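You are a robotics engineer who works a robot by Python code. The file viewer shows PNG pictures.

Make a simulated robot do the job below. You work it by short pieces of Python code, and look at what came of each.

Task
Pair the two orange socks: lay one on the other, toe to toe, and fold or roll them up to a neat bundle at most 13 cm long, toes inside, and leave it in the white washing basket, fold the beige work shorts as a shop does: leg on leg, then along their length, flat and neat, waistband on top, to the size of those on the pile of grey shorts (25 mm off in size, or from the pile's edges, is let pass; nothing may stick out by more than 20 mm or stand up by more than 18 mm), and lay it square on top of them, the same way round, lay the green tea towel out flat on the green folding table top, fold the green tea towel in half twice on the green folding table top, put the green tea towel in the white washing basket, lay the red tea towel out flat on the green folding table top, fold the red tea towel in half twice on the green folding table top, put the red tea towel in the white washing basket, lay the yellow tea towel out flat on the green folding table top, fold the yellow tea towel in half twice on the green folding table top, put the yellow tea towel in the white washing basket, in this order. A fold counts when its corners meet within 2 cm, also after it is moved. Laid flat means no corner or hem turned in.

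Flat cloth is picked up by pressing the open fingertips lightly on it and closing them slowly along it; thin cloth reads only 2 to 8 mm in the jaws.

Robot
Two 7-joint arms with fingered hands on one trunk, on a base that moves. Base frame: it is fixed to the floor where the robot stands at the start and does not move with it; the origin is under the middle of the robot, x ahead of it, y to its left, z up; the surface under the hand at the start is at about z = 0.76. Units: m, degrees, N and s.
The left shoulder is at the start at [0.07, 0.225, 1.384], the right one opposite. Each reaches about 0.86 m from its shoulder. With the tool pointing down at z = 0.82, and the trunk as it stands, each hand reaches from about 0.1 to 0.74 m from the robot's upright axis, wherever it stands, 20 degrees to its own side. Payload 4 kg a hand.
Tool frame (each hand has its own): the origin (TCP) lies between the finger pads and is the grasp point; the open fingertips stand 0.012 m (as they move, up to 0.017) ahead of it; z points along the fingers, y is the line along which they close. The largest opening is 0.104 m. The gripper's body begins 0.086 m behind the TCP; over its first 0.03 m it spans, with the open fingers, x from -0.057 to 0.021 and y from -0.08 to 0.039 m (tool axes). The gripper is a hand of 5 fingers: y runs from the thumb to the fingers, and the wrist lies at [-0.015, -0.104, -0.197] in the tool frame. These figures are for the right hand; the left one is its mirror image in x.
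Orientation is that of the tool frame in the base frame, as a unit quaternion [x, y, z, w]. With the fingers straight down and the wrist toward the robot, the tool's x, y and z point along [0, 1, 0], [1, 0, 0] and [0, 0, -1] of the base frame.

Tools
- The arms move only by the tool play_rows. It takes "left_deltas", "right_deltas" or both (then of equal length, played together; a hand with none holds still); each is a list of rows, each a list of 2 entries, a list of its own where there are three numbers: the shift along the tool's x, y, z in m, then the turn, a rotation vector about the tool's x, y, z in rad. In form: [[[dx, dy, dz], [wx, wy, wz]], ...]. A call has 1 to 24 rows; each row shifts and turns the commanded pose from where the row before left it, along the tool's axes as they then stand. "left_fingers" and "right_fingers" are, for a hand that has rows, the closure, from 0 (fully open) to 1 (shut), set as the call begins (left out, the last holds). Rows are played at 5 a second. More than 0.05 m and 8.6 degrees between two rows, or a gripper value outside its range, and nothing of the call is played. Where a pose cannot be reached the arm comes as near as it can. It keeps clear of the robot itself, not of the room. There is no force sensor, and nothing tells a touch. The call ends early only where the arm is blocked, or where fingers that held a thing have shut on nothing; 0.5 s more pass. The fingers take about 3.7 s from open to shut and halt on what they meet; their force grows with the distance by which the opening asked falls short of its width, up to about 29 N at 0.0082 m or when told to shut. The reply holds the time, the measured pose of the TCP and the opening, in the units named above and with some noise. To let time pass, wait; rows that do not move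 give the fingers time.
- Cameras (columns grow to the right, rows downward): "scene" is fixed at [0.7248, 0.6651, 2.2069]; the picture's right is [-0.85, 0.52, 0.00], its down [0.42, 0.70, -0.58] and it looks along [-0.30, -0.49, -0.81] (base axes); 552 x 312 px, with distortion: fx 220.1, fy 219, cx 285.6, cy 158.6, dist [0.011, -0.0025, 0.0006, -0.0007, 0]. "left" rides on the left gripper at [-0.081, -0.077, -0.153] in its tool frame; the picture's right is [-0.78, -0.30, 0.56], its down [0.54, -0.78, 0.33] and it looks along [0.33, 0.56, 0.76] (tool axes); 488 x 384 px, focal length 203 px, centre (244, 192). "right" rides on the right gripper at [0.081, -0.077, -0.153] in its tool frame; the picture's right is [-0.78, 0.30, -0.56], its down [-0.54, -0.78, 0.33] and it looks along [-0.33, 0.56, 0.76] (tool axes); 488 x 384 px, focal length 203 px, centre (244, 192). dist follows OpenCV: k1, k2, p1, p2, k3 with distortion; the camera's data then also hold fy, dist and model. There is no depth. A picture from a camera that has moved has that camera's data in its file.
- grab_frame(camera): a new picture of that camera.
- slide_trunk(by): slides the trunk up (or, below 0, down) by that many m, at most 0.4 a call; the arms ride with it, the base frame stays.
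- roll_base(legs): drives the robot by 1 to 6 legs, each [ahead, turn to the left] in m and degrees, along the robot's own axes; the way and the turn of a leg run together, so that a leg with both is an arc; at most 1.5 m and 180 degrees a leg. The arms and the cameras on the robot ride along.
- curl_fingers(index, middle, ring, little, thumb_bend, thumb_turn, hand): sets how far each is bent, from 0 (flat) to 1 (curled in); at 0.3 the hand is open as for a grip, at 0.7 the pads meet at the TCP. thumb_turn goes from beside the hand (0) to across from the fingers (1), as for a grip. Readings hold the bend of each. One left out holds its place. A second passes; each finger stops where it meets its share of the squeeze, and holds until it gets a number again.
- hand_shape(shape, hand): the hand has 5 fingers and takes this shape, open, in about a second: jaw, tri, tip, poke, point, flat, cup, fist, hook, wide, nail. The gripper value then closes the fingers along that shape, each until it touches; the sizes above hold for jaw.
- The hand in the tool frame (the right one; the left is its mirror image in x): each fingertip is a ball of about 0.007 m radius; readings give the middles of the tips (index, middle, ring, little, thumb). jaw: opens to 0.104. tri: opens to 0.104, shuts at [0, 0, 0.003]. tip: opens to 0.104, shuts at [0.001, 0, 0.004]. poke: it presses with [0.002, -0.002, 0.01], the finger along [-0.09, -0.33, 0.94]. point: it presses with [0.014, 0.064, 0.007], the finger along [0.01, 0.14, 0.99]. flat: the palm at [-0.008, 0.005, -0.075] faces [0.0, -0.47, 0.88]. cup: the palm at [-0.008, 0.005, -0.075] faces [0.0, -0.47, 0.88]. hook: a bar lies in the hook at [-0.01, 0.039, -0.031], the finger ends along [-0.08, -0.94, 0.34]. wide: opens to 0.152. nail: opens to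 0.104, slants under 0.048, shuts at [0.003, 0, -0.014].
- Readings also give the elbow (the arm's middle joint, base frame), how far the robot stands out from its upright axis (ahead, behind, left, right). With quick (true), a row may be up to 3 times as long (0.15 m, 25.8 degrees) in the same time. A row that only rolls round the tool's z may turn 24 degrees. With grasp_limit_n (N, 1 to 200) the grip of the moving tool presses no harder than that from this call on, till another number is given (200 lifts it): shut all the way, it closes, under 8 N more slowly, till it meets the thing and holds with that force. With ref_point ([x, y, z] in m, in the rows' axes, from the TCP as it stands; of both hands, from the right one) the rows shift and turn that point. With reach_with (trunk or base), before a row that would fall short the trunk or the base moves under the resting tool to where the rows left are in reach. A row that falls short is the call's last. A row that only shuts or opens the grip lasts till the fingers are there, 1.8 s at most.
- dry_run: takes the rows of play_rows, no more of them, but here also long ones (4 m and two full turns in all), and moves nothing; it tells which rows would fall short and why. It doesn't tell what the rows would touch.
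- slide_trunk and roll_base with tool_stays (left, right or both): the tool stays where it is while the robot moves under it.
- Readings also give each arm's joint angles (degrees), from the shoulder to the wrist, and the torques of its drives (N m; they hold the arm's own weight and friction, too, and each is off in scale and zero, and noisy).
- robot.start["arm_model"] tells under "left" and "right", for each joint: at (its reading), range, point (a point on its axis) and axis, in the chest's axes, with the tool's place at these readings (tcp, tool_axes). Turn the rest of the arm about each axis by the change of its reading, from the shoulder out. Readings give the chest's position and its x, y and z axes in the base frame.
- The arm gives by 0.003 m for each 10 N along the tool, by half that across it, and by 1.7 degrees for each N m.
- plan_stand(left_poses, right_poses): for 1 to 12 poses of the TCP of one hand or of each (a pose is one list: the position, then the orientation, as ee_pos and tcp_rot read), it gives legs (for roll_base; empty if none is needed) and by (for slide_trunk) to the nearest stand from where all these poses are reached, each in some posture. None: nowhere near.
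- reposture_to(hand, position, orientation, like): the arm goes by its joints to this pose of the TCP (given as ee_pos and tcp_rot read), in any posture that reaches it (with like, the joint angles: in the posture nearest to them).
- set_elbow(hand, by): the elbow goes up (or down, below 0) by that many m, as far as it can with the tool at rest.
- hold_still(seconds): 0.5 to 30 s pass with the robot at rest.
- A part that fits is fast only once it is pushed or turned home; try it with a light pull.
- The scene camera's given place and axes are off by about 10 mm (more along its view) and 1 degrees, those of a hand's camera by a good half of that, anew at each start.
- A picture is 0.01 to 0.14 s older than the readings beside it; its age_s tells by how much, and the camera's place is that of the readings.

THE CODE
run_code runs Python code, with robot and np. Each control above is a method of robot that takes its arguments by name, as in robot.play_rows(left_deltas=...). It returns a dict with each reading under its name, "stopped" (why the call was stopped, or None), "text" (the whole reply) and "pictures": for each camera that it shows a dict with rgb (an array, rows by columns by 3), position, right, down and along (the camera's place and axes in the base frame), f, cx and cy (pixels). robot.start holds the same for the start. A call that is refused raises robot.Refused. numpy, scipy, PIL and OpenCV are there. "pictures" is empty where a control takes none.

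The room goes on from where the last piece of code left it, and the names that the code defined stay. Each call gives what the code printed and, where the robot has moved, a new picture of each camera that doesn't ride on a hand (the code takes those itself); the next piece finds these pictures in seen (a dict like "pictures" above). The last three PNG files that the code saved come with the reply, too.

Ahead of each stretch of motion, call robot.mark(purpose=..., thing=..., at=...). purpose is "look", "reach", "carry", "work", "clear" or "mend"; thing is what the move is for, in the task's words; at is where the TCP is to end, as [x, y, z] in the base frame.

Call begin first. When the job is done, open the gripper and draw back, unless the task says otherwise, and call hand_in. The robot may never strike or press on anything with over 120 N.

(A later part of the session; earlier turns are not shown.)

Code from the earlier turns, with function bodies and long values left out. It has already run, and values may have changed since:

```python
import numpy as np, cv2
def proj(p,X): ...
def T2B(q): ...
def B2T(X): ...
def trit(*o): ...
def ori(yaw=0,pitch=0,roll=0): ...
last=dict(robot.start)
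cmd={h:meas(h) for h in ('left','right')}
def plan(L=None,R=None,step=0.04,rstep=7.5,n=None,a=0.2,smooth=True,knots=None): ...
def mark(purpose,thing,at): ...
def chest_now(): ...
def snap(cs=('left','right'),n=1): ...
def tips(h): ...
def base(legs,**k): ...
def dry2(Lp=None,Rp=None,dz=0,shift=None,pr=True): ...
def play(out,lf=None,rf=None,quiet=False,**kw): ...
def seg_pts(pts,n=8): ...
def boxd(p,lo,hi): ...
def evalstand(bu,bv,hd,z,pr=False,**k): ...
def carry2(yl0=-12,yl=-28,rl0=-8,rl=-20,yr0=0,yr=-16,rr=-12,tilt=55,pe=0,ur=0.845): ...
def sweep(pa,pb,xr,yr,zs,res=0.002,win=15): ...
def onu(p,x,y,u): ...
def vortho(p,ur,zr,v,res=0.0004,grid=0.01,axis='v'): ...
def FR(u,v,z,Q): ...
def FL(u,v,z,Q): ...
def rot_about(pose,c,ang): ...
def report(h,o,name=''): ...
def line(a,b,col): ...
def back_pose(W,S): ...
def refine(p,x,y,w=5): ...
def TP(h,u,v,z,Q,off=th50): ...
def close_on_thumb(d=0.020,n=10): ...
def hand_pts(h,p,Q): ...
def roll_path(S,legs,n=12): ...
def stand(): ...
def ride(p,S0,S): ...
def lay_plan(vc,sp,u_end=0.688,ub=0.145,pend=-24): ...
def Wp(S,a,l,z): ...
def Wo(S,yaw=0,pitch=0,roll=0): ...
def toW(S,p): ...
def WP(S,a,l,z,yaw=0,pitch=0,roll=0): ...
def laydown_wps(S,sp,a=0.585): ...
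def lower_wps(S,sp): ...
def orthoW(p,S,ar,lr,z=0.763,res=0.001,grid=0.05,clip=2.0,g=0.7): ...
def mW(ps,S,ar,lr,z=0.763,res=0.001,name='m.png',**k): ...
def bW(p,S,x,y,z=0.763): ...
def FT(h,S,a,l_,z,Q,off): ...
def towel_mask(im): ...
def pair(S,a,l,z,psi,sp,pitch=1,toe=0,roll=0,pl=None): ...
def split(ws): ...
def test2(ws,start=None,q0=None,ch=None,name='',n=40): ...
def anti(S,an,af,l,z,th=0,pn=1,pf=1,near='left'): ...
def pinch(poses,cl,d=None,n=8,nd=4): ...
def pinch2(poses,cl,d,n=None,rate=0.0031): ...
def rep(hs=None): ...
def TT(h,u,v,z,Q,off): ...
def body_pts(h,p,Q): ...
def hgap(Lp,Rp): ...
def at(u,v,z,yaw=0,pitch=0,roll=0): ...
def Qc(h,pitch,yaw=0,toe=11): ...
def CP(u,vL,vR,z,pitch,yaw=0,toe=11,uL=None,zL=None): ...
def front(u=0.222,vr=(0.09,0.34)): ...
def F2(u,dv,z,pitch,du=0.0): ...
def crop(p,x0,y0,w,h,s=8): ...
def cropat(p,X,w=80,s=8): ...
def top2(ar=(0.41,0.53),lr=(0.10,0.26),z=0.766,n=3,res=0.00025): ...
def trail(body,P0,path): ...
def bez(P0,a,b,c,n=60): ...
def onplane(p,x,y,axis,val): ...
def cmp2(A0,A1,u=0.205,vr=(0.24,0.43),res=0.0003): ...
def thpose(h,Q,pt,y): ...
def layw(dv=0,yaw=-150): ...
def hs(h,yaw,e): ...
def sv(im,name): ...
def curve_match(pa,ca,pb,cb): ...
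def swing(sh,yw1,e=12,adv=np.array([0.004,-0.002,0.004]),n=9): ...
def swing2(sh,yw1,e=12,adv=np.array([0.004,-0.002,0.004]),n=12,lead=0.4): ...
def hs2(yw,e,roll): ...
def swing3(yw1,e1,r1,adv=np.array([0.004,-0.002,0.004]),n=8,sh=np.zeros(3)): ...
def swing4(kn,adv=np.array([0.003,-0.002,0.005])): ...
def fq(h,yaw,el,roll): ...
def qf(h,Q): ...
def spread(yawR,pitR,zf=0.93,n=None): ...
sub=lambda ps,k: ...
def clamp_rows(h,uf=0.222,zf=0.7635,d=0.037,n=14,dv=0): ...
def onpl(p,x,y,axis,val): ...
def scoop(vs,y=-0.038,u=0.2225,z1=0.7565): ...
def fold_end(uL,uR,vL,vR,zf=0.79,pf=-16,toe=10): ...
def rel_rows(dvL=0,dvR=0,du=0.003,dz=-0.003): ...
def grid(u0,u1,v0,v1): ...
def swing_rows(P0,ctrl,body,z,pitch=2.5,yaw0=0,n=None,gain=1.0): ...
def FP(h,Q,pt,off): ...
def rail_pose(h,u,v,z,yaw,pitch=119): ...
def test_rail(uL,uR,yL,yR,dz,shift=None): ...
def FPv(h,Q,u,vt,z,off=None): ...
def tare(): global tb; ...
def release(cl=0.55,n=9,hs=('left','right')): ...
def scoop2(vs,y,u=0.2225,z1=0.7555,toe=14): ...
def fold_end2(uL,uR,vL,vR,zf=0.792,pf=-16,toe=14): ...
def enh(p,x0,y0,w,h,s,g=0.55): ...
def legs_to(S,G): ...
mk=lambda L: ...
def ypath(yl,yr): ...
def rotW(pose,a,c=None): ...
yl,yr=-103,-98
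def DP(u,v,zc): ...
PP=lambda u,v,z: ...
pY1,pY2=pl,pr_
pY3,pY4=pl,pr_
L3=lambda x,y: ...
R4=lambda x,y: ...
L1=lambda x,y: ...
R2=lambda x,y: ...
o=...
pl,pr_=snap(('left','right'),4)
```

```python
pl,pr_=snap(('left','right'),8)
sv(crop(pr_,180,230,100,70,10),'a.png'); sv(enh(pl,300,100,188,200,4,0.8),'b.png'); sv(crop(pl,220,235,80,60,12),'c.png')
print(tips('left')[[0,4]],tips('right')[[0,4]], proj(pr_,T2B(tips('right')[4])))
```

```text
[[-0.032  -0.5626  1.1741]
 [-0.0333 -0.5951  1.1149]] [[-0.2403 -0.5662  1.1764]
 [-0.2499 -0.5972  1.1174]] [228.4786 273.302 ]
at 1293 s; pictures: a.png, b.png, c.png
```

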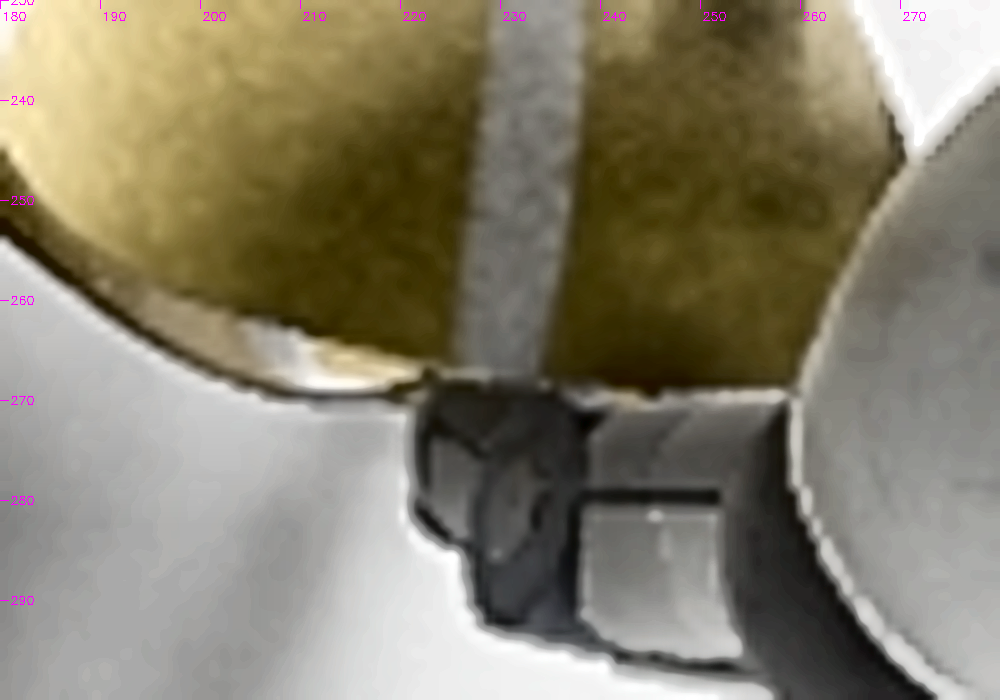

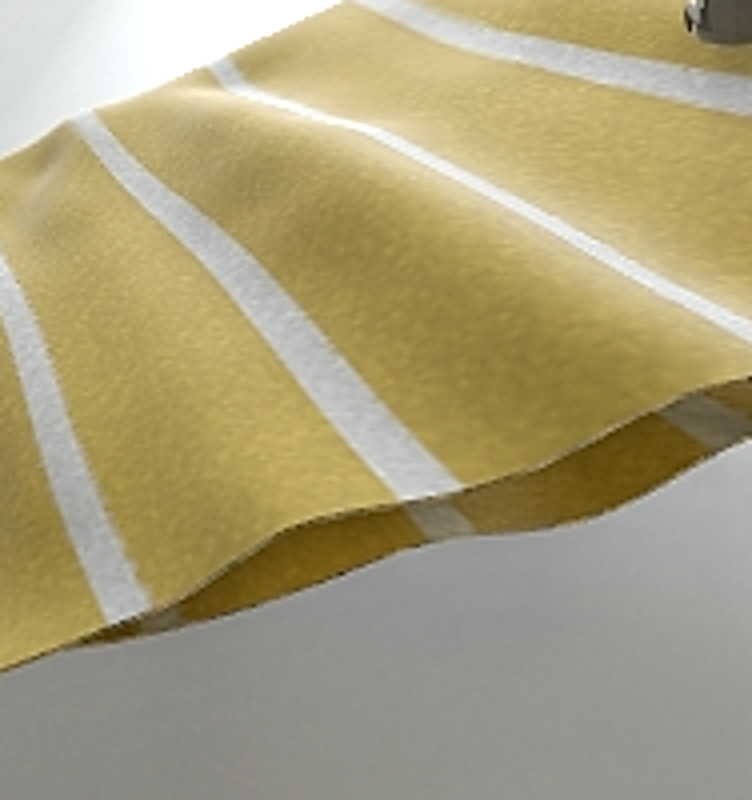

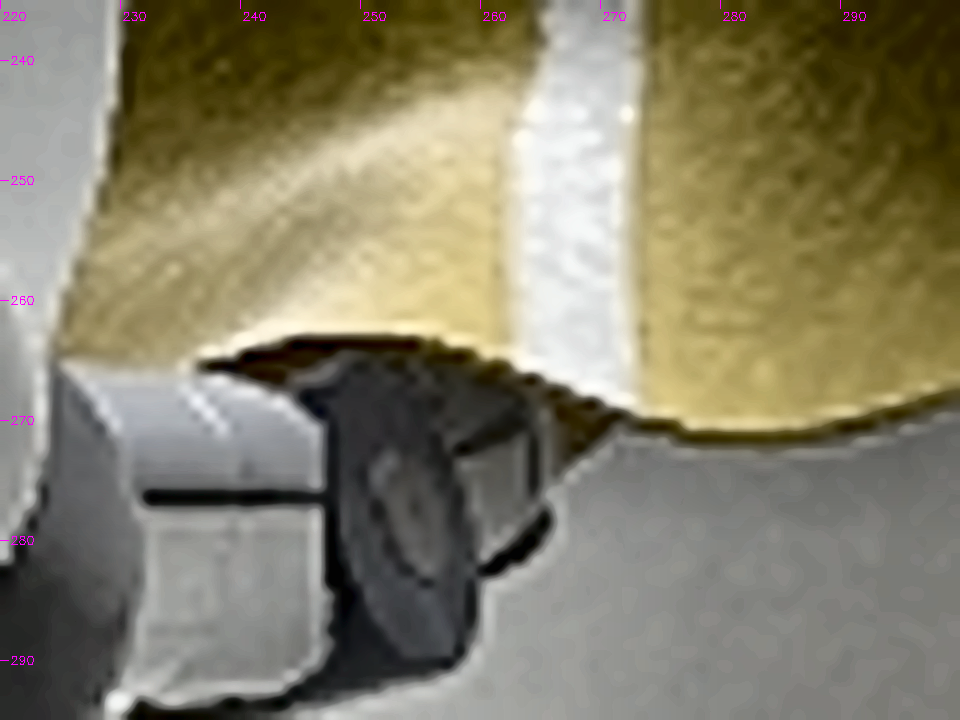

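```python
mark('reach','yellow tea towel',rail_pose('right',-0.25,-0.600,1.115,yr)[0])
seq=[rail_pose('right',-0.250,v,z,yr) for v,z in ((-0.596,1.106),(-0.598,1.095),(-0.604,1.095),(-0.606,1.103),(-0.604,1.111),(-0.599,1.115))]
if dry2(None,seq): play({'right':seq},quiet=True)
pr_,=snap(('right',),6)
sv(enh(pr_,128,160,200,170,4,0.9),'b.png'); sv(crop(pr_,180,230,100,70,10),'a.png')
```

```text
every row is in reach
at 1295 s; pictures: scene, b.png, a.png
```

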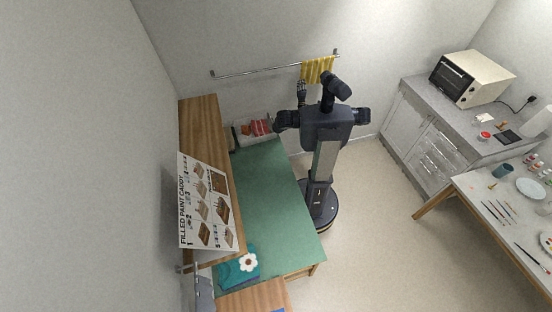

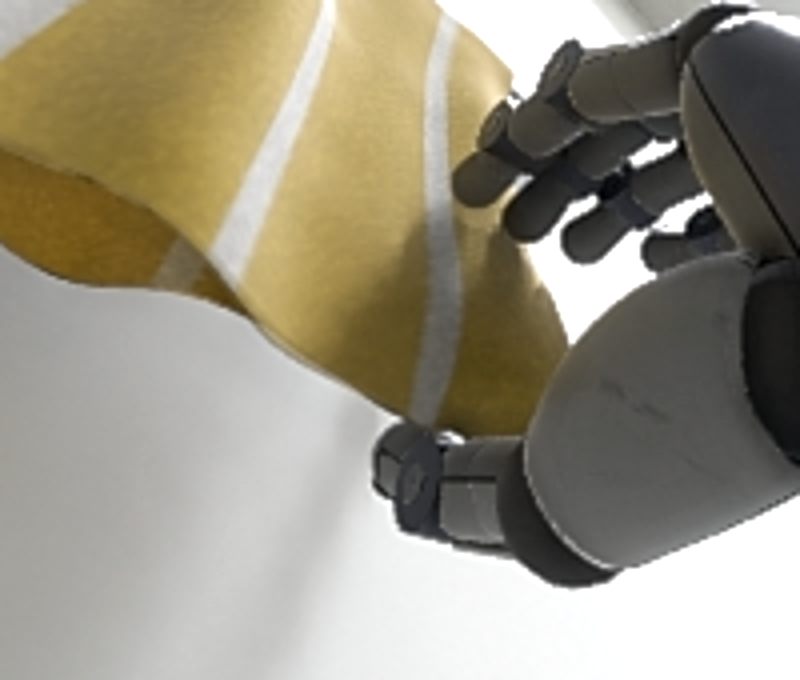

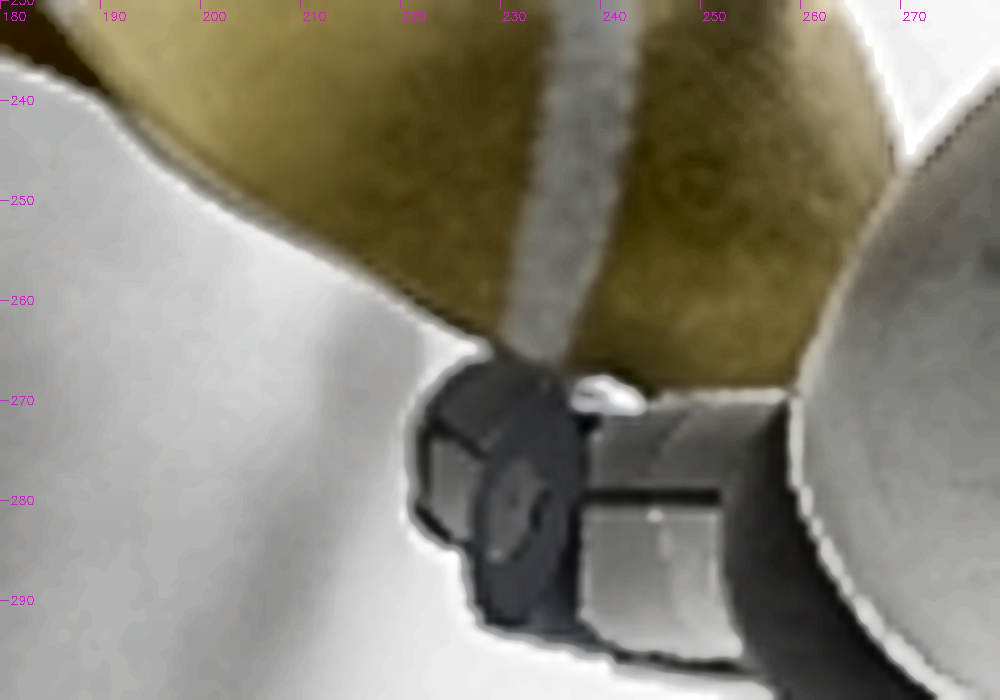

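```python
seq=[rail_pose('right',-0.252,v,z,yr) for v,z in ((-0.596,1.104),(-0.594,1.09),(-0.594,1.08))]
if dry2(None,seq): play({'right':seq},quiet=True)
pr_,=snap(('right',),6); pY5=pr_
sv(enh(pr_,108,130,220,190,4,0.9),'b.png'); sv(crop(pr_,180,210,100,80,10),'a.png')
```

```text
every row is in reach
at 1296 s; pictures: scene, b.png, a.png
```

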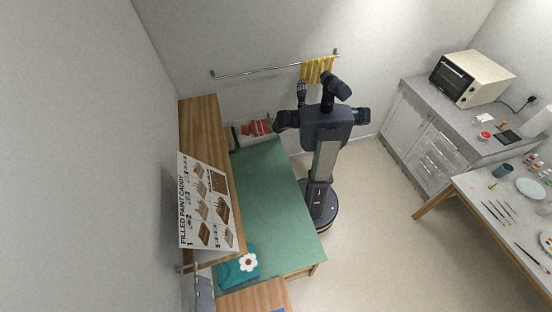

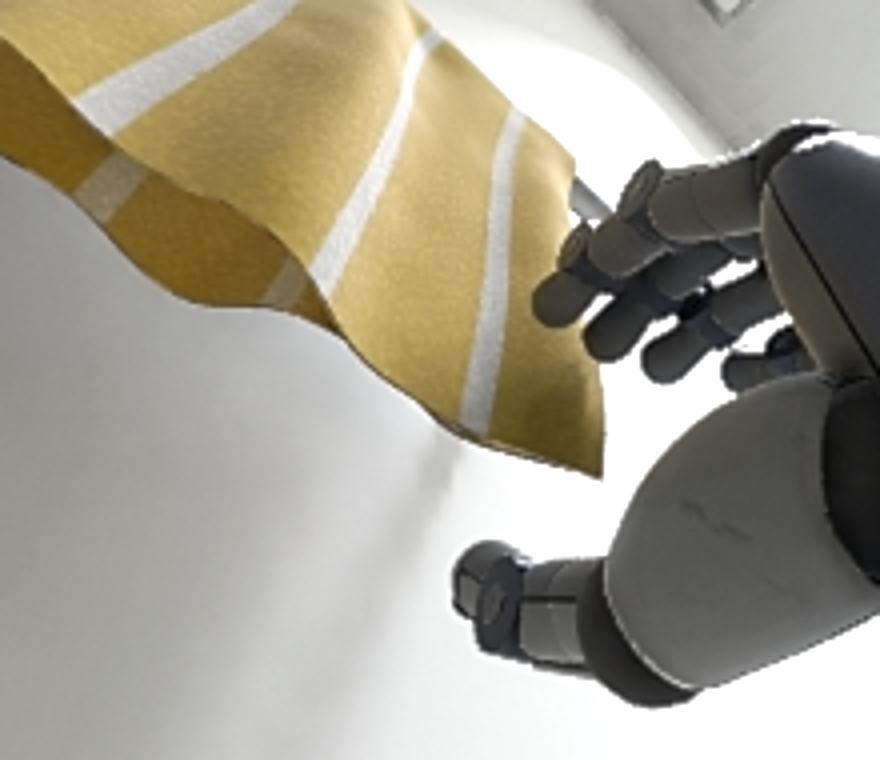

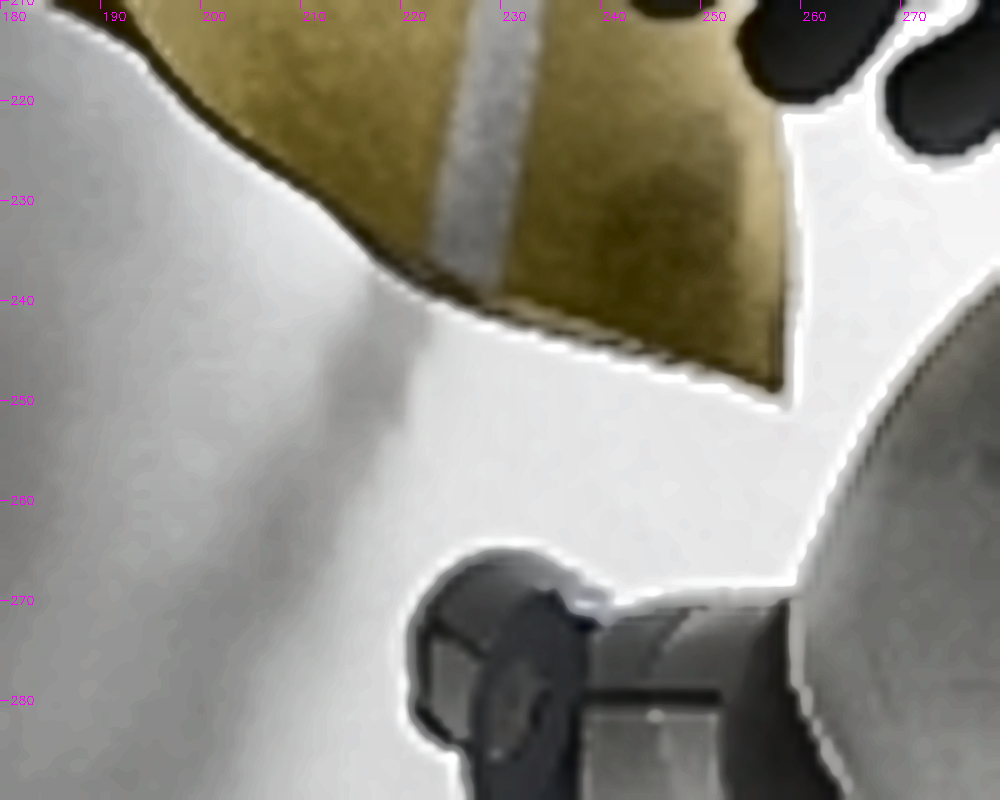

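```python
for z in (1.103,1.107,1.112): print(z,'s5',onpl(pY5,225.7,238.3,2,z),'cR',onpl(pY5,257.7,249,2,z),'s4',onpl(pY5,188.5,201,2,z))
print('s5',trit(R4(596,593),(pY5,225.7,238.3)),trit(R2(350,459),(pY5,225.7,238.3)),'cR',trit(R4(683,620),(pY5,257.7,249)),trit(R2(383,476),(pY5,257.7,249)))
print('s4',trit(R4(492,495),(pY5,188.3,200.3)),'s3',trit(R4(329,388),(pY5,130.5,159)))
print('b4',trit(R4(460,500),(pY5,177.5,205.5)),'b3',trit(R4(329,438),(pY5,130,181.5)))
print(tips('right').round(4),B2T(pY5['position']))
```

```text
1.103 s5 [-0.2372 -0.5849  1.103 ] cR [-0.2667 -0.5731  1.103 ] s4 [-0.1895 -0.5779  1.103 ]
1.107 s5 [-0.2396 -0.5878  1.107 ] cR [-0.2701 -0.5756  1.107 ] s4 [-0.1906 -0.5806  1.107 ]
1.112 s5 [-0.2427 -0.5915  1.112 ] cR [-0.2743 -0.5788  1.112 ] s4 [-0.1919 -0.584   1.112 ]
s5 (array([-0.2306, -0.5773,  1.0925]), [0.0001, 0.0001]) (array([-0.2371, -0.586 ,  1.1048]), [0.001, 0.001]) cR (array([-0.2522, -0.5623,  1.0867]), [0.0007, 0.0007]) (array([-0.2645, -0.572 ,  1.1018]), [0.0009, 0.0009])
s4 (array([-0.1892, -0.5758,  1.1003]), [0.0009, 0.0009]) s3 (array([-0.141 , -0.5794,  1.1027]), [0.0012, 0.0012])
b4 (array([-0.1869, -0.5905,  1.1069]), [0.0003, 0.0003]) b3 (array([-0.1491, -0.6031,  1.1122]), [0.0005, 0.0005])
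[[-0.2421 -0.5632  1.1383]
 [-0.2588 -0.5613  1.1382]
 [-0.2744 -0.5554  1.1373]
 [-0.2878 -0.5412  1.1323]
 [-0.2517 -0.5941  1.0793]] [-0.1544 -0.4874  0.9691]
at 1296 s; pictures: none, as the robot has not moved
```

```python
seq=[rail_pose('right',-0.252,v,z,yr) for v,z in ((-0.600,1.080),(-0.602,1.086),(-0.602,1.098),(-0.601,1.106),(-0.598,1.109))]
if dry2(None,seq): play({'right':seq},quiet=True)
pr_,pl=snap(('right','left'),6)
sv(enh(pr_,128,160,200,170,4,0.9),'b.png'); sv(crop(pr_,180,230,100,70,10),'a.png'); sv(enh(pl,160,160,200,170,4,0.9),'c.png')
```

```text
every row is in reach
at 1297 s; pictures: scene, b.png, a.png, c.png
```

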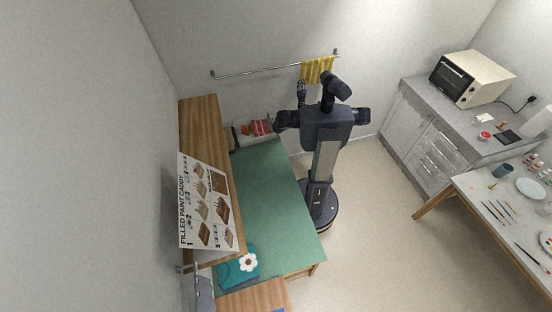

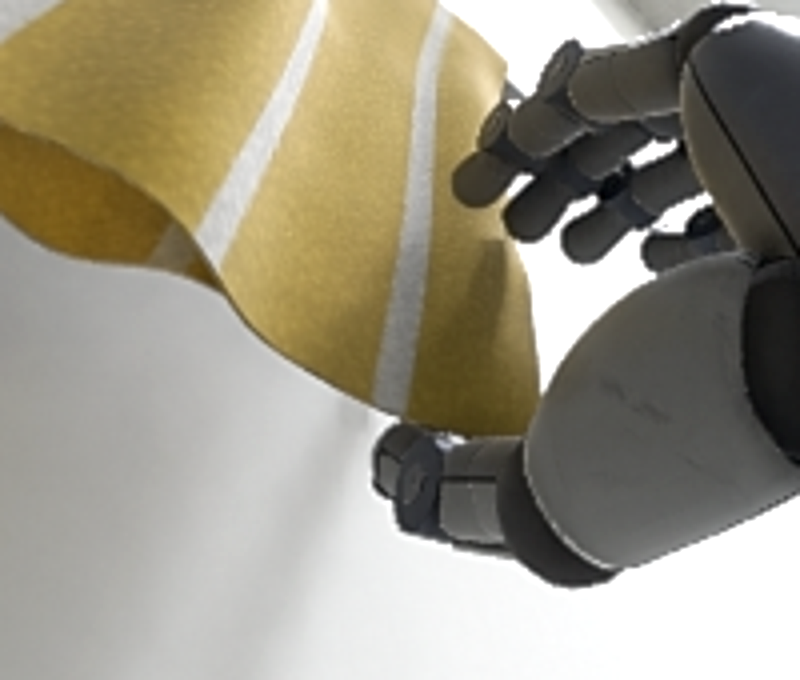

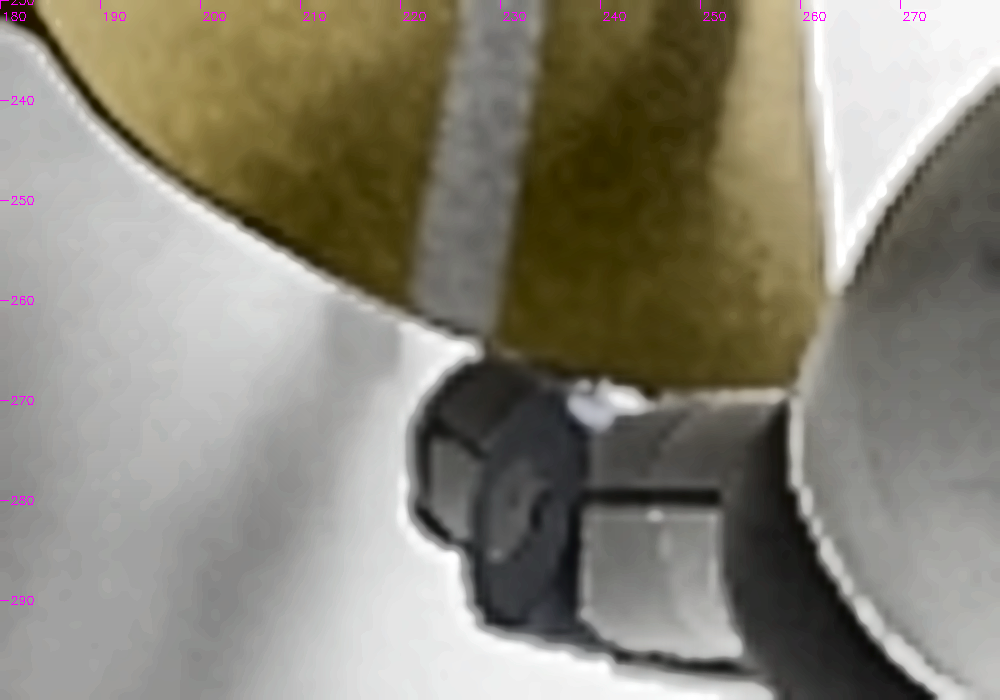

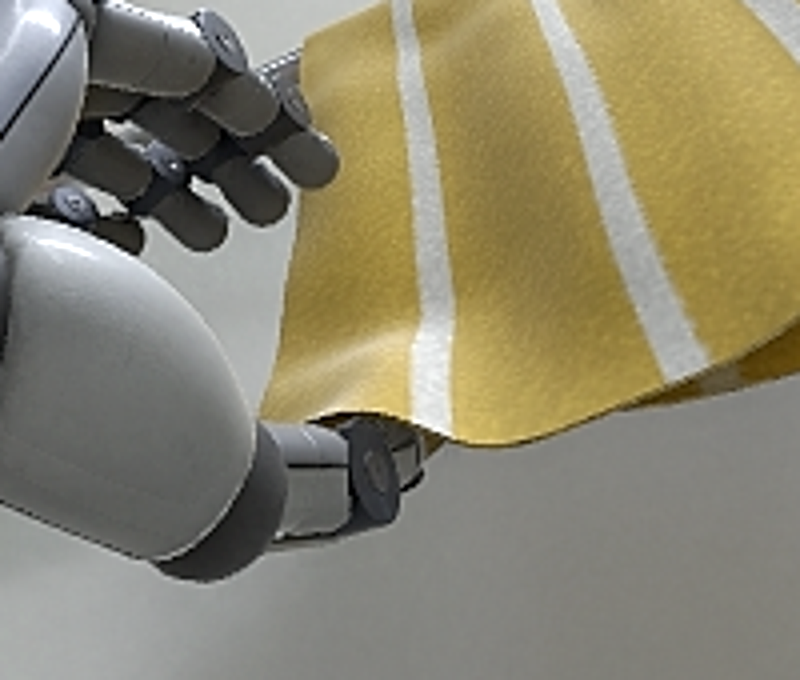

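```python
pY6=pr_
print('s5',trit((pY5,225.7,238.3),(pY6,224.5,261.5)),trit(R4(596,593),(pY6,224.5,261.5)),trit(R2(350,459),(pY6,224.5,261.5)))
print('s4',trit((pY5,188.3,200.3),(pY6,180,223.5)))
print(tips('right').round(4),B2T(pY6['position']))
for z in (1.10,1.105,1.11,1.115): print(z,onpl(pY6,224.5,261.5,2,z),onpl(pY6,238,267,2,z))
```

```text
s5 (array([-0.2379, -0.587 ,  1.105 ]), [0.0008, 0.0008]) (array([-0.2355, -0.5855,  1.1018]), [0.0007, 0.0007]) (array([-0.2371, -0.5878,  1.1056]), [0.0005, 0.0005])
s4 (array([-0.1844, -0.5662,  1.086 ]), [0.0002, 0.0002])
[[-0.2429 -0.5672  1.1669]
 [-0.2596 -0.5654  1.1668]
 [-0.2752 -0.5594  1.1659]
 [-0.2886 -0.5451  1.1609]
 [-0.2525 -0.5981  1.1079]] [-0.1547 -0.4915  0.9978]
1.1 [-0.2334 -0.583   1.1   ] [-0.2446 -0.58    1.1   ]
1.105 [-0.2373 -0.5875  1.105 ] [-0.249  -0.5843  1.105 ]
1.11 [-0.2411 -0.592   1.11  ] [-0.2534 -0.5887  1.11  ]
1.115 [-0.245  -0.5964  1.115 ] [-0.2578 -0.593   1.115 ]
at 1297 s; pictures: none, as the robot has not moved
```

```python
mark('reach','yellow tea towel',cmd['left'][0])
close_on_thumb(d=0.022)
pr_,pl=snap(('right','left'),6)
sv(enh(pr_,128,140,200,170,4,0.9),'b.png'); sv(enh(pl,160,140,200,170,4,0.9),'c.png')
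```

```text
left T [-0.0323 -0.5865  1.1244] ypr [ 77.1  61.  179.9] err mm [-0.1  0.   0.7] gap 0.0 elbow [ 0.249 -0.29   1.02 ] q [35.7, 8.8, -55.9, 59.6, -129.7, -84.2, 138.8]
right T [-0.2513 -0.5897  1.1173] ypr [  81.9   60.9 -179.7] err mm [-0.4  0.6  0.6] gap 0.0 elbow [-0.278 -0.182  1.053] q [43.8, 12.1, -55.1, 41.3, -129.5, -87.3, 164.9]
 t 1299.8 base [0.0761, 0.0216, -119.5] chest [0.0695 0.0384 1.2803] stopped None
at 1300 s; pictures: scene, b.png, c.png
```

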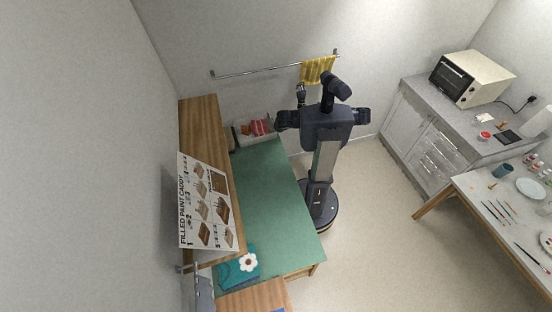

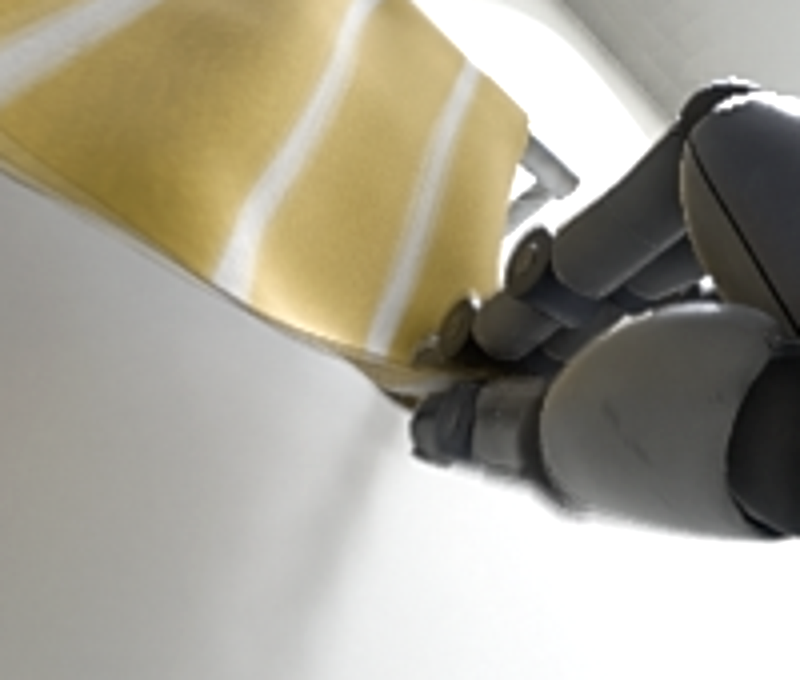

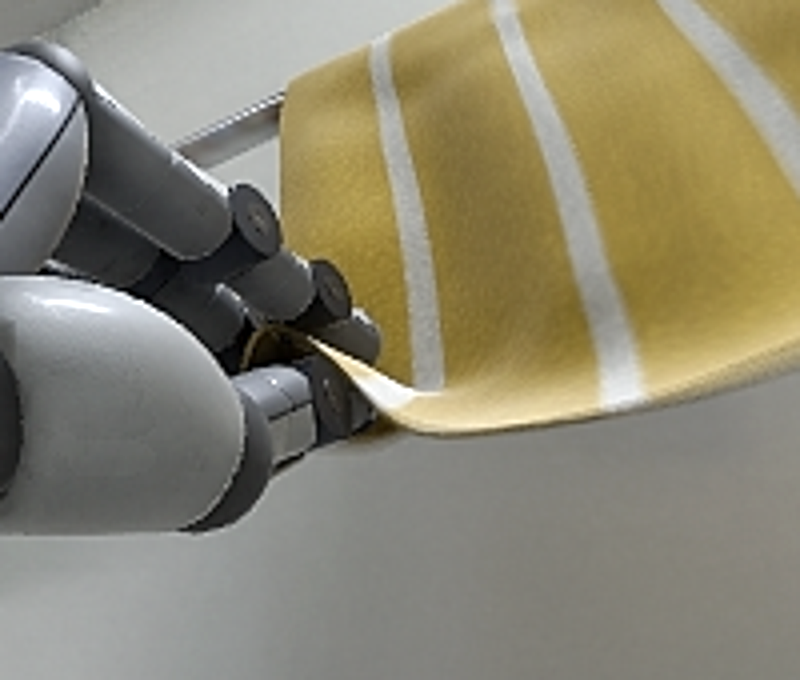

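```python
mark('carry','yellow tea towel',(-0.02,-0.50,1.28))
o=plan([(np.array([-0.026,-0.545,1.15]),ori(-103,110))],[(np.array([-0.252,-0.535,1.15]),ori(-99,110))],step=0.02)
if dry2(o['left'],o['right']): play(o,quiet=True)
pr_,pl=snap(('right','left'),4)
sv(enh(pr_,0,40,330,280,3,0.9),'b.png'); sv(enh(pl,158,40,330,280,3,0.9),'c.png')
```

```text
every row is in reach
at 1303 s; pictures: scene, b.png, c.png
```

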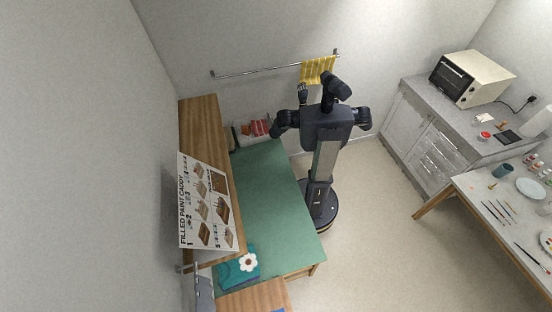

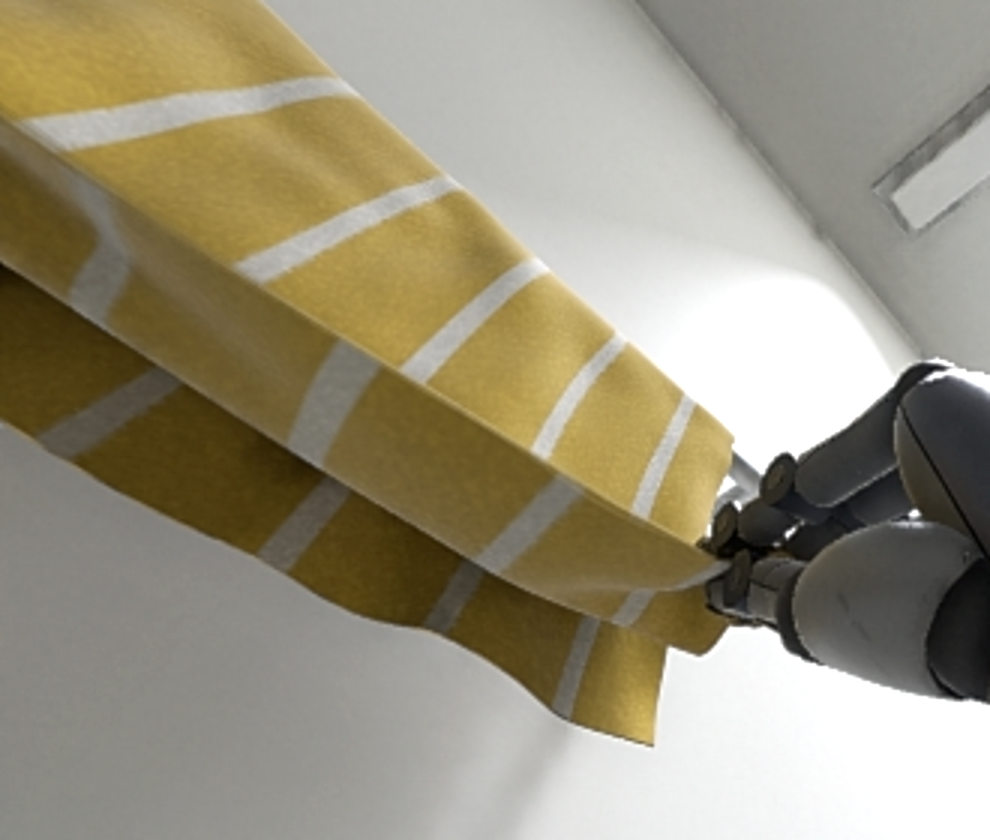

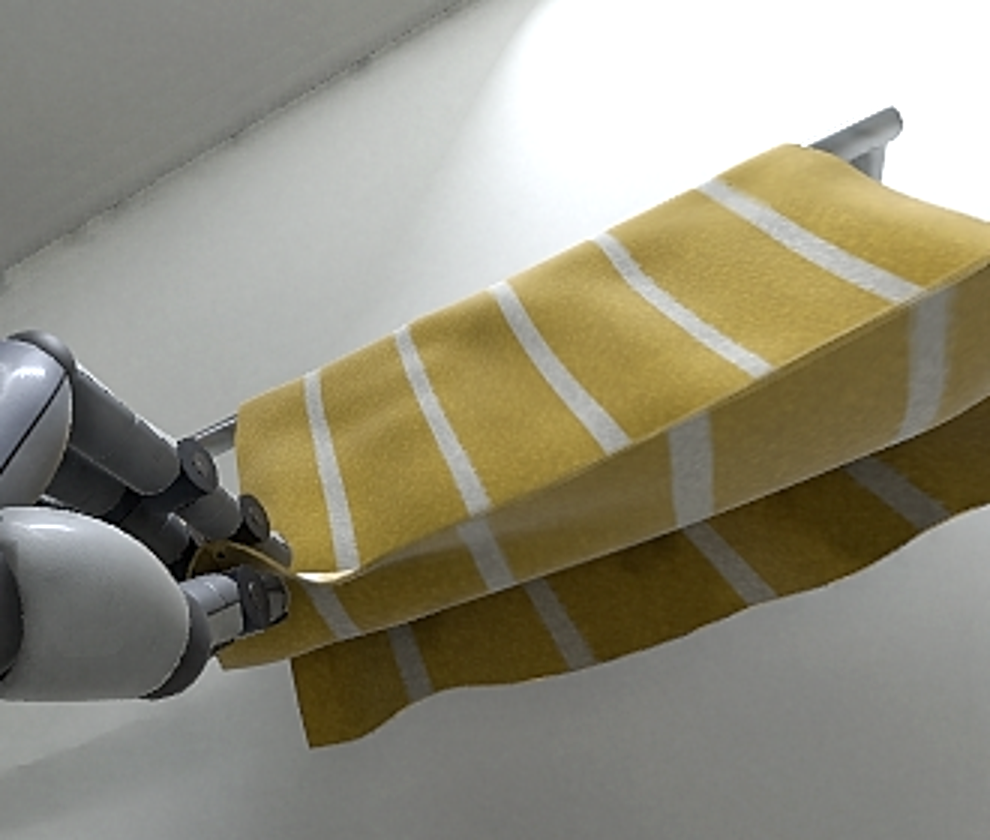

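```python
def inB(Sx,a,l,z):
    h=np.radians(Sx[2]); return np.array([Sx[0]+a*np.cos(h)-l*np.sin(h),Sx[1]+a*np.sin(h)+l*np.cos(h),z])
Sx=stand(); print(Sx)
hl=(inB(Sx,0.52,0.03,1.28),ori(Sx[2],90)); hr=(inB(Sx,0.52,-0.198,1.28),ori(Sx[2],90))
o=plan([hl],[hr],step=0.03); print(len(o['left']),hl[0],hr[0],hgap(o['left'],o['right']))
dry2(o['left'],o['right'])
l1=[-0.13,22]; S1=roll_path(Sx,[l1])[-1]; legs=[l1]+legs_to(S1,(-0.28,0.27,0)); print(legs)
for s in roll_path(Sx,legs,5): print(s.round(3),inB(s,0.52,0.03,0)[:2].round(2),inB(s,0.52,-0.2,0)[:2].round(2))
print({k:v for k,v in last.items() if 'stands' in k})
```

```text
[   0.0695    0.038  -105.1258]
8 [-0.0373 -0.4718  1.28  ] [-0.2574 -0.4123  1.28  ] 0.021999999999999978
   every row is in reach
[[-0.13, 22], [-0.16989946793723174, 83.12579297072924], [-0.2424867952509812, 0.0]]
[   0.069    0.038 -105.126] [-0.04 -0.47] [-0.26 -0.41]
[   0.075    0.063 -100.726] [ 0.01 -0.45] [-0.22 -0.41]
[  0.079   0.089 -96.326] [ 0.05 -0.43] [-0.18 -0.41]
[  0.081   0.115 -91.926] [ 0.09 -0.41] [-0.14 -0.4 ]
[  0.081   0.141 -87.526] [ 0.13 -0.38] [-0.1  -0.39]
[  0.079   0.167 -83.126] [ 0.17 -0.35] [-0.06 -0.37]
[  0.07    0.2   -66.501] [ 0.3  -0.27] [ 0.09 -0.36]
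[  0.052   0.229 -49.875] [ 0.41 -0.15] [ 0.23 -0.3 ]
[  0.027   0.251 -33.25 ] [ 0.48 -0.01] [ 0.35 -0.2 ]
[ -0.004   0.265 -16.625] [0.5  0.15] [ 0.44 -0.07]
[-0.038  0.27   0.   ] [0.48 0.3 ] [0.48 0.07]
[-0.086  0.27   0.   ] [0.43 0.3 ] [0.43 0.07]
[-0.135  0.27   0.   ] [0.39 0.3 ] [0.39 0.07]
[-0.183  0.27   0.   ] [0.34 0.3 ] [0.34 0.07]
[-0.232  0.27   0.   ] [0.29 0.3 ] [0.29 0.07]
[-0.28  0.27  0.  ] [0.24 0.3 ] [0.24 0.07]
{'stands out': [0.65, 0.27, 0.38, 0.45]}
at 1304 s; pictures: scene
```

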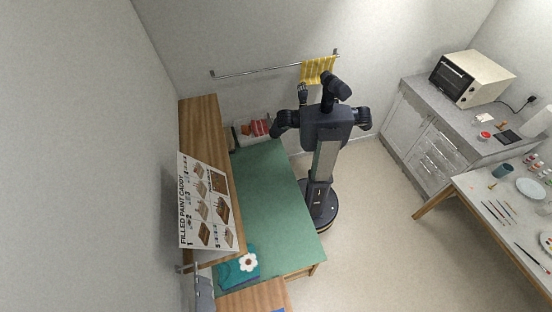

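```python
l1=[-0.17,18]; S1=roll_path(Sx,[l1])[-1]; legs=[l1]+legs_to(S1,(-0.28,0.285,0)); print(legs)
print(max(inB(s,0.55,0.09,0)[0] for s in roll_path(Sx,legs)))
mark('carry','yellow tea towel',(0.635,0.315,0.78))
play(o,quiet=True)
base(legs)
pr_,pl,ps=snap(('right','left','scene'),3)
sv(enh(pr_,0,0,488,384,2,0.9),'b.png'); sv(enh(pl,0,0,488,384,2,0.9),'c.png'); sv(enh(ps,200,90,200,170,5,0.8),'a.png')
```

```text
[[-0.17, 18], [-0.12586905376679738, 87.12579297072918], [-0.28485235957750055, 0.0]]
0.5805643052973326
left T [0.2407 0.3137 1.2798] ypr [-109.6   89.7  109.3] err mm [0. 0. 0.] gap 0.0 elbow [-0.058  0.558  0.99 ] q [25.2, 11.0, -49.4, 125.9, -76.0, -52.2, 64.5]
right T [0.2402 0.0854 1.2797] ypr [-37.8  89.8  37.9] err mm [0. 0. 0.] gap 0.0 elbow [-0.127 -0.153  1.042] q [15.6, 42.0, -29.3, 136.8, -64.3, -47.7, 84.0]
 t 1313.9 base [-0.1986, 0.3471, -14.6] chest [-0.2789  0.2859  1.28  ] stopped None
base T [-0.2782  0.2873] -0.29999999999999893
at 1314 s; pictures: scene, b.png, c.png, a.png
```

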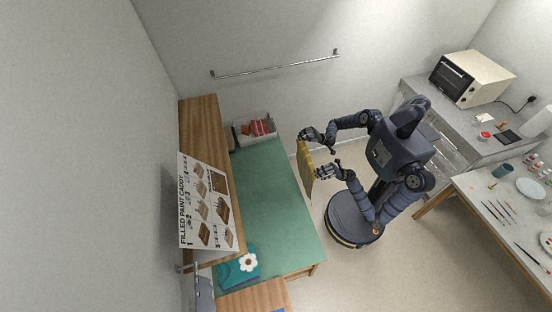

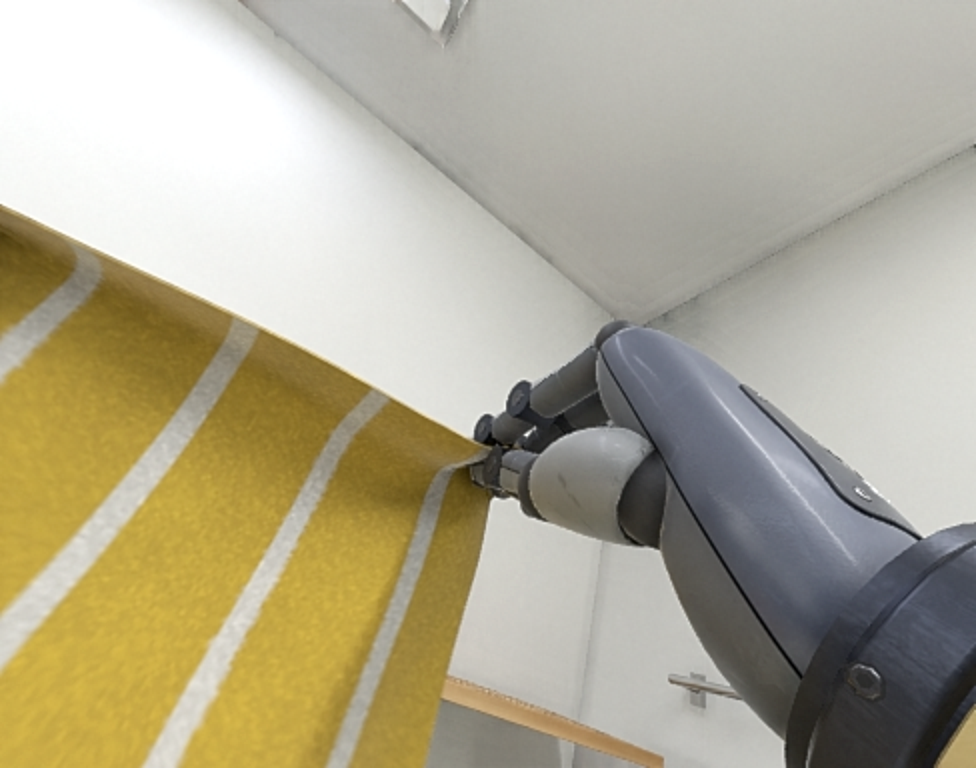

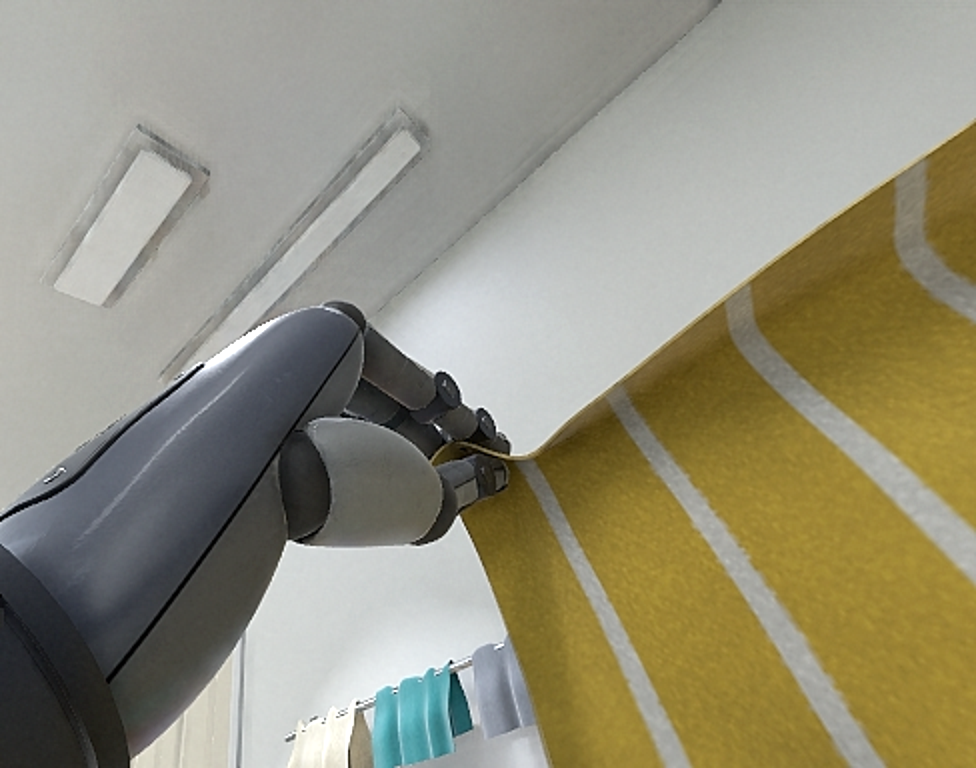

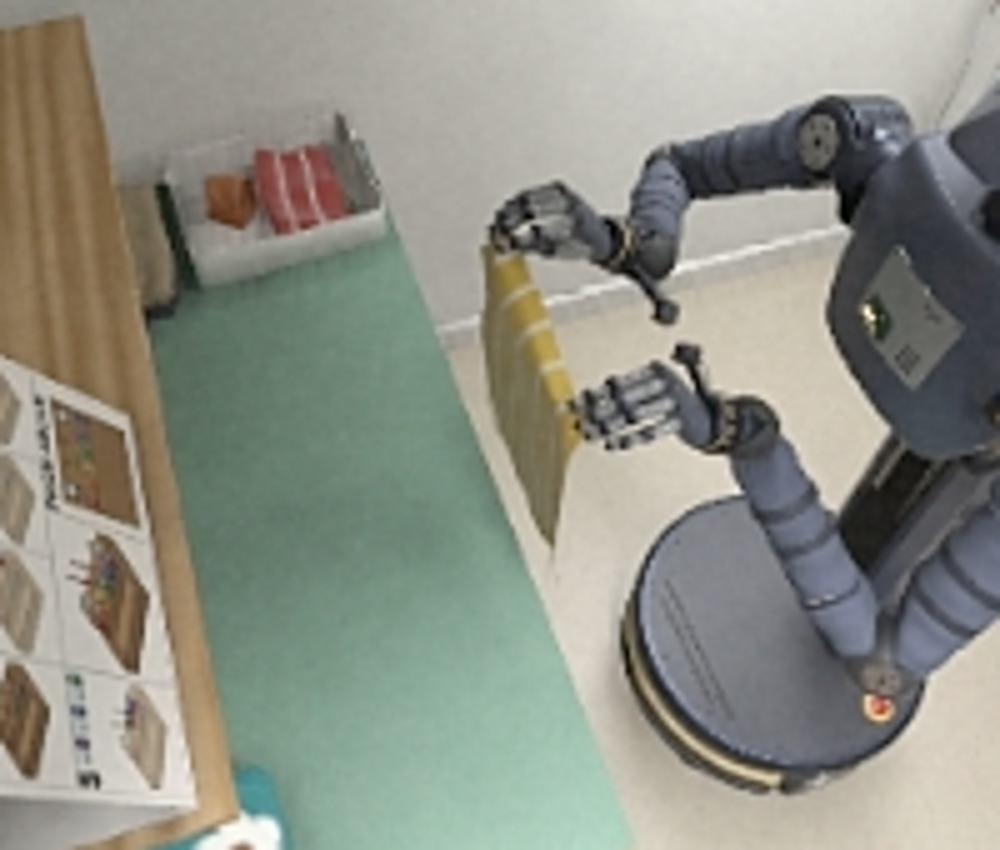

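```python
vL,vR=cmd['left'][0][1],cmd['right'][0][1]; print(vL,vR)
def LW(W,toe=6): 
    a=[CP(u,vL,vR,z,p,toe=toe) for u,z,p in W]; return [x[0] for x in a],[x[1] for x in a]
low=[(0.215,1.205,82),(0.185,1.11,64),(0.165,1.0,36),(0.155,0.915,15)]
c,C=chest_now()
for ub,zc in ((-0.136,1.238),(-0.136,1.19),(-0.12,1.238),(-0.12,1.2)):
    d=ub-c[0]
    W=low[:3]+[(0.155,0.915,15),(0.30-d+0.0,0.915,12),(0.45-d,0.89,4),(0.56-d,0.84,-6),(0.637-d,0.779,-18),(0.655-d,0.80,-18)]
    Lw,Rw=LW(W); o=plan(Lw,Rw,step=0.04)
    print(ub,zc); dry2(o['left'],o['right'],dz=zc-c[2])
```

```text
0.3136669395819358 0.0853633175439529
-0.136 1.238
   left hand would fall short: row 20, 21, 22, 23, 24 (row 20: the arm is stretched; short by 0.016 m and 2.0 degrees; no clear posture reaches the last pose from here; it does with the base 0.2 m ahead and 0.0 to the left; with reach_with the robot looks for a p
   right hand would fall short: row 6, 7, 8, 9, 10, 11, 12, 13, 21, 22, 23, 24 (row 6: joint 4 at its end (1 is at the shoulder); short by 0.031 m and 6.0 degrees; no clear posture reaches the last pose from here; it does with the base 0.1 m ahead and 0.0 to the 
-0.136 1.19
   left hand would fall short: row 21, 22, 23, 24 (row 21: the arm is stretched; short by 0.045 m and 6.0 degrees; no clear posture reaches the last pose from here; it does with the base 0.2 m ahead and 0.0 to the left; with reach_with the robot looks for a place
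   right hand would fall short: row 4, 5, 6, 7, 8, 9, 10, 11, 12, 13, 14, 15, 21, 22, 23, 24 (row 4: joint 4 at its end (1 is at the shoulder); short by 0.011 m and 1.0 degrees; no clear posture reaches the last pose from here; it does with the base 0.1 m ahead a
-0.12 1.238
   left hand would fall short: row 20, 21, 22, 23, 24 (row 20: the arm is stretched; short by 0.011 m and 1.0 degrees; no clear posture reaches the last pose from here; it does with the base 0.1 m ahead and 0.0 to the left and the trunk moved by -0.15; with reach
   right hand would fall short: row 6, 7, 8, 9, 10, 11, 12, 13, 14, 21, 22, 23, 24 (row 6: joint 4 at its end (1 is at the shoulder); short by 0.048 m and 9.0 degrees; no clear posture reaches the last pose from here; it does with the base 0.1 m ahead and 0.0 to 
-0.12 1.2
   left hand would fall short: row 21, 22, 23, 24 (row 21: the arm is stretched; short by 0.024 m and 3.0 degrees; no clear posture reaches the last pose from here; it does with the base 0.1 m ahead and 0.0 to the left and the trunk moved by -0.15; with reach_wit
   right hand would fall short: row 4, 5, 6, 7, 8, 9, 10, 11, 12, 13, 14, 15, 21, 22, 23, 24 (row 4: joint 4 at its end (1 is at the shoulder); short by 0.02 m and 3.0 degrees; no clear posture reaches the last pose from here; it does with the base 0.1 m ahead an
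at 1317 s; pictures: scene
```

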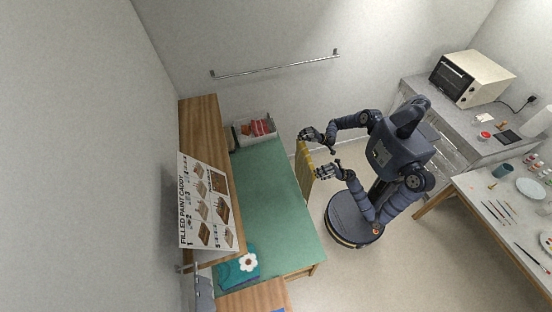

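```python
Lw,Rw=LW(low); o=plan(Lw,Rw,step=0.04,rstep=7.5); print(len(o['left']),hgap(o['left'],o['right']))
if dry2(o['left'],o['right']):
    play(o,quiet=True)
    base([[0.31,0.3]])
pr_,pl,ps=snap(('right','left','scene'),3)
sv(enh(pr_,0,0,488,384,2,0.9),'b.png'); sv(enh(pl,0,0,488,384,2,0.9),'c.png'); sv(enh(ps,200,90,200,170,5,0.8),'a.png')
```

```text
15 0.025711648839301587
   every row is in reach
left T [0.4664 0.3153 0.9145] ypr [ 0.3 15.2 -5.9] err mm [0. 0. 0.] gap 0.0 elbow [0.144 0.583 0.96 ] q [5.2, 15.2, -47.9, 124.0, -22.5, -78.1, 51.7]
right T [0.4677 0.087  0.9148] ypr [ 0.2 15.   6.2] err mm [0. 0. 0.] gap 0.0 elbow [ 0.133 -0.2    1.079] q [4.5, 54.5, -41.2, 132.2, -2.4, -60.8, 68.5]
 t 1323.5 base [0.0987, 0.2694, -14.3] chest [0.0323 0.2856 1.2801] stopped None
base T [0.0291 0.2854] 0.0
at 1324 s; pictures: scene, b.png, c.png, a.png
```

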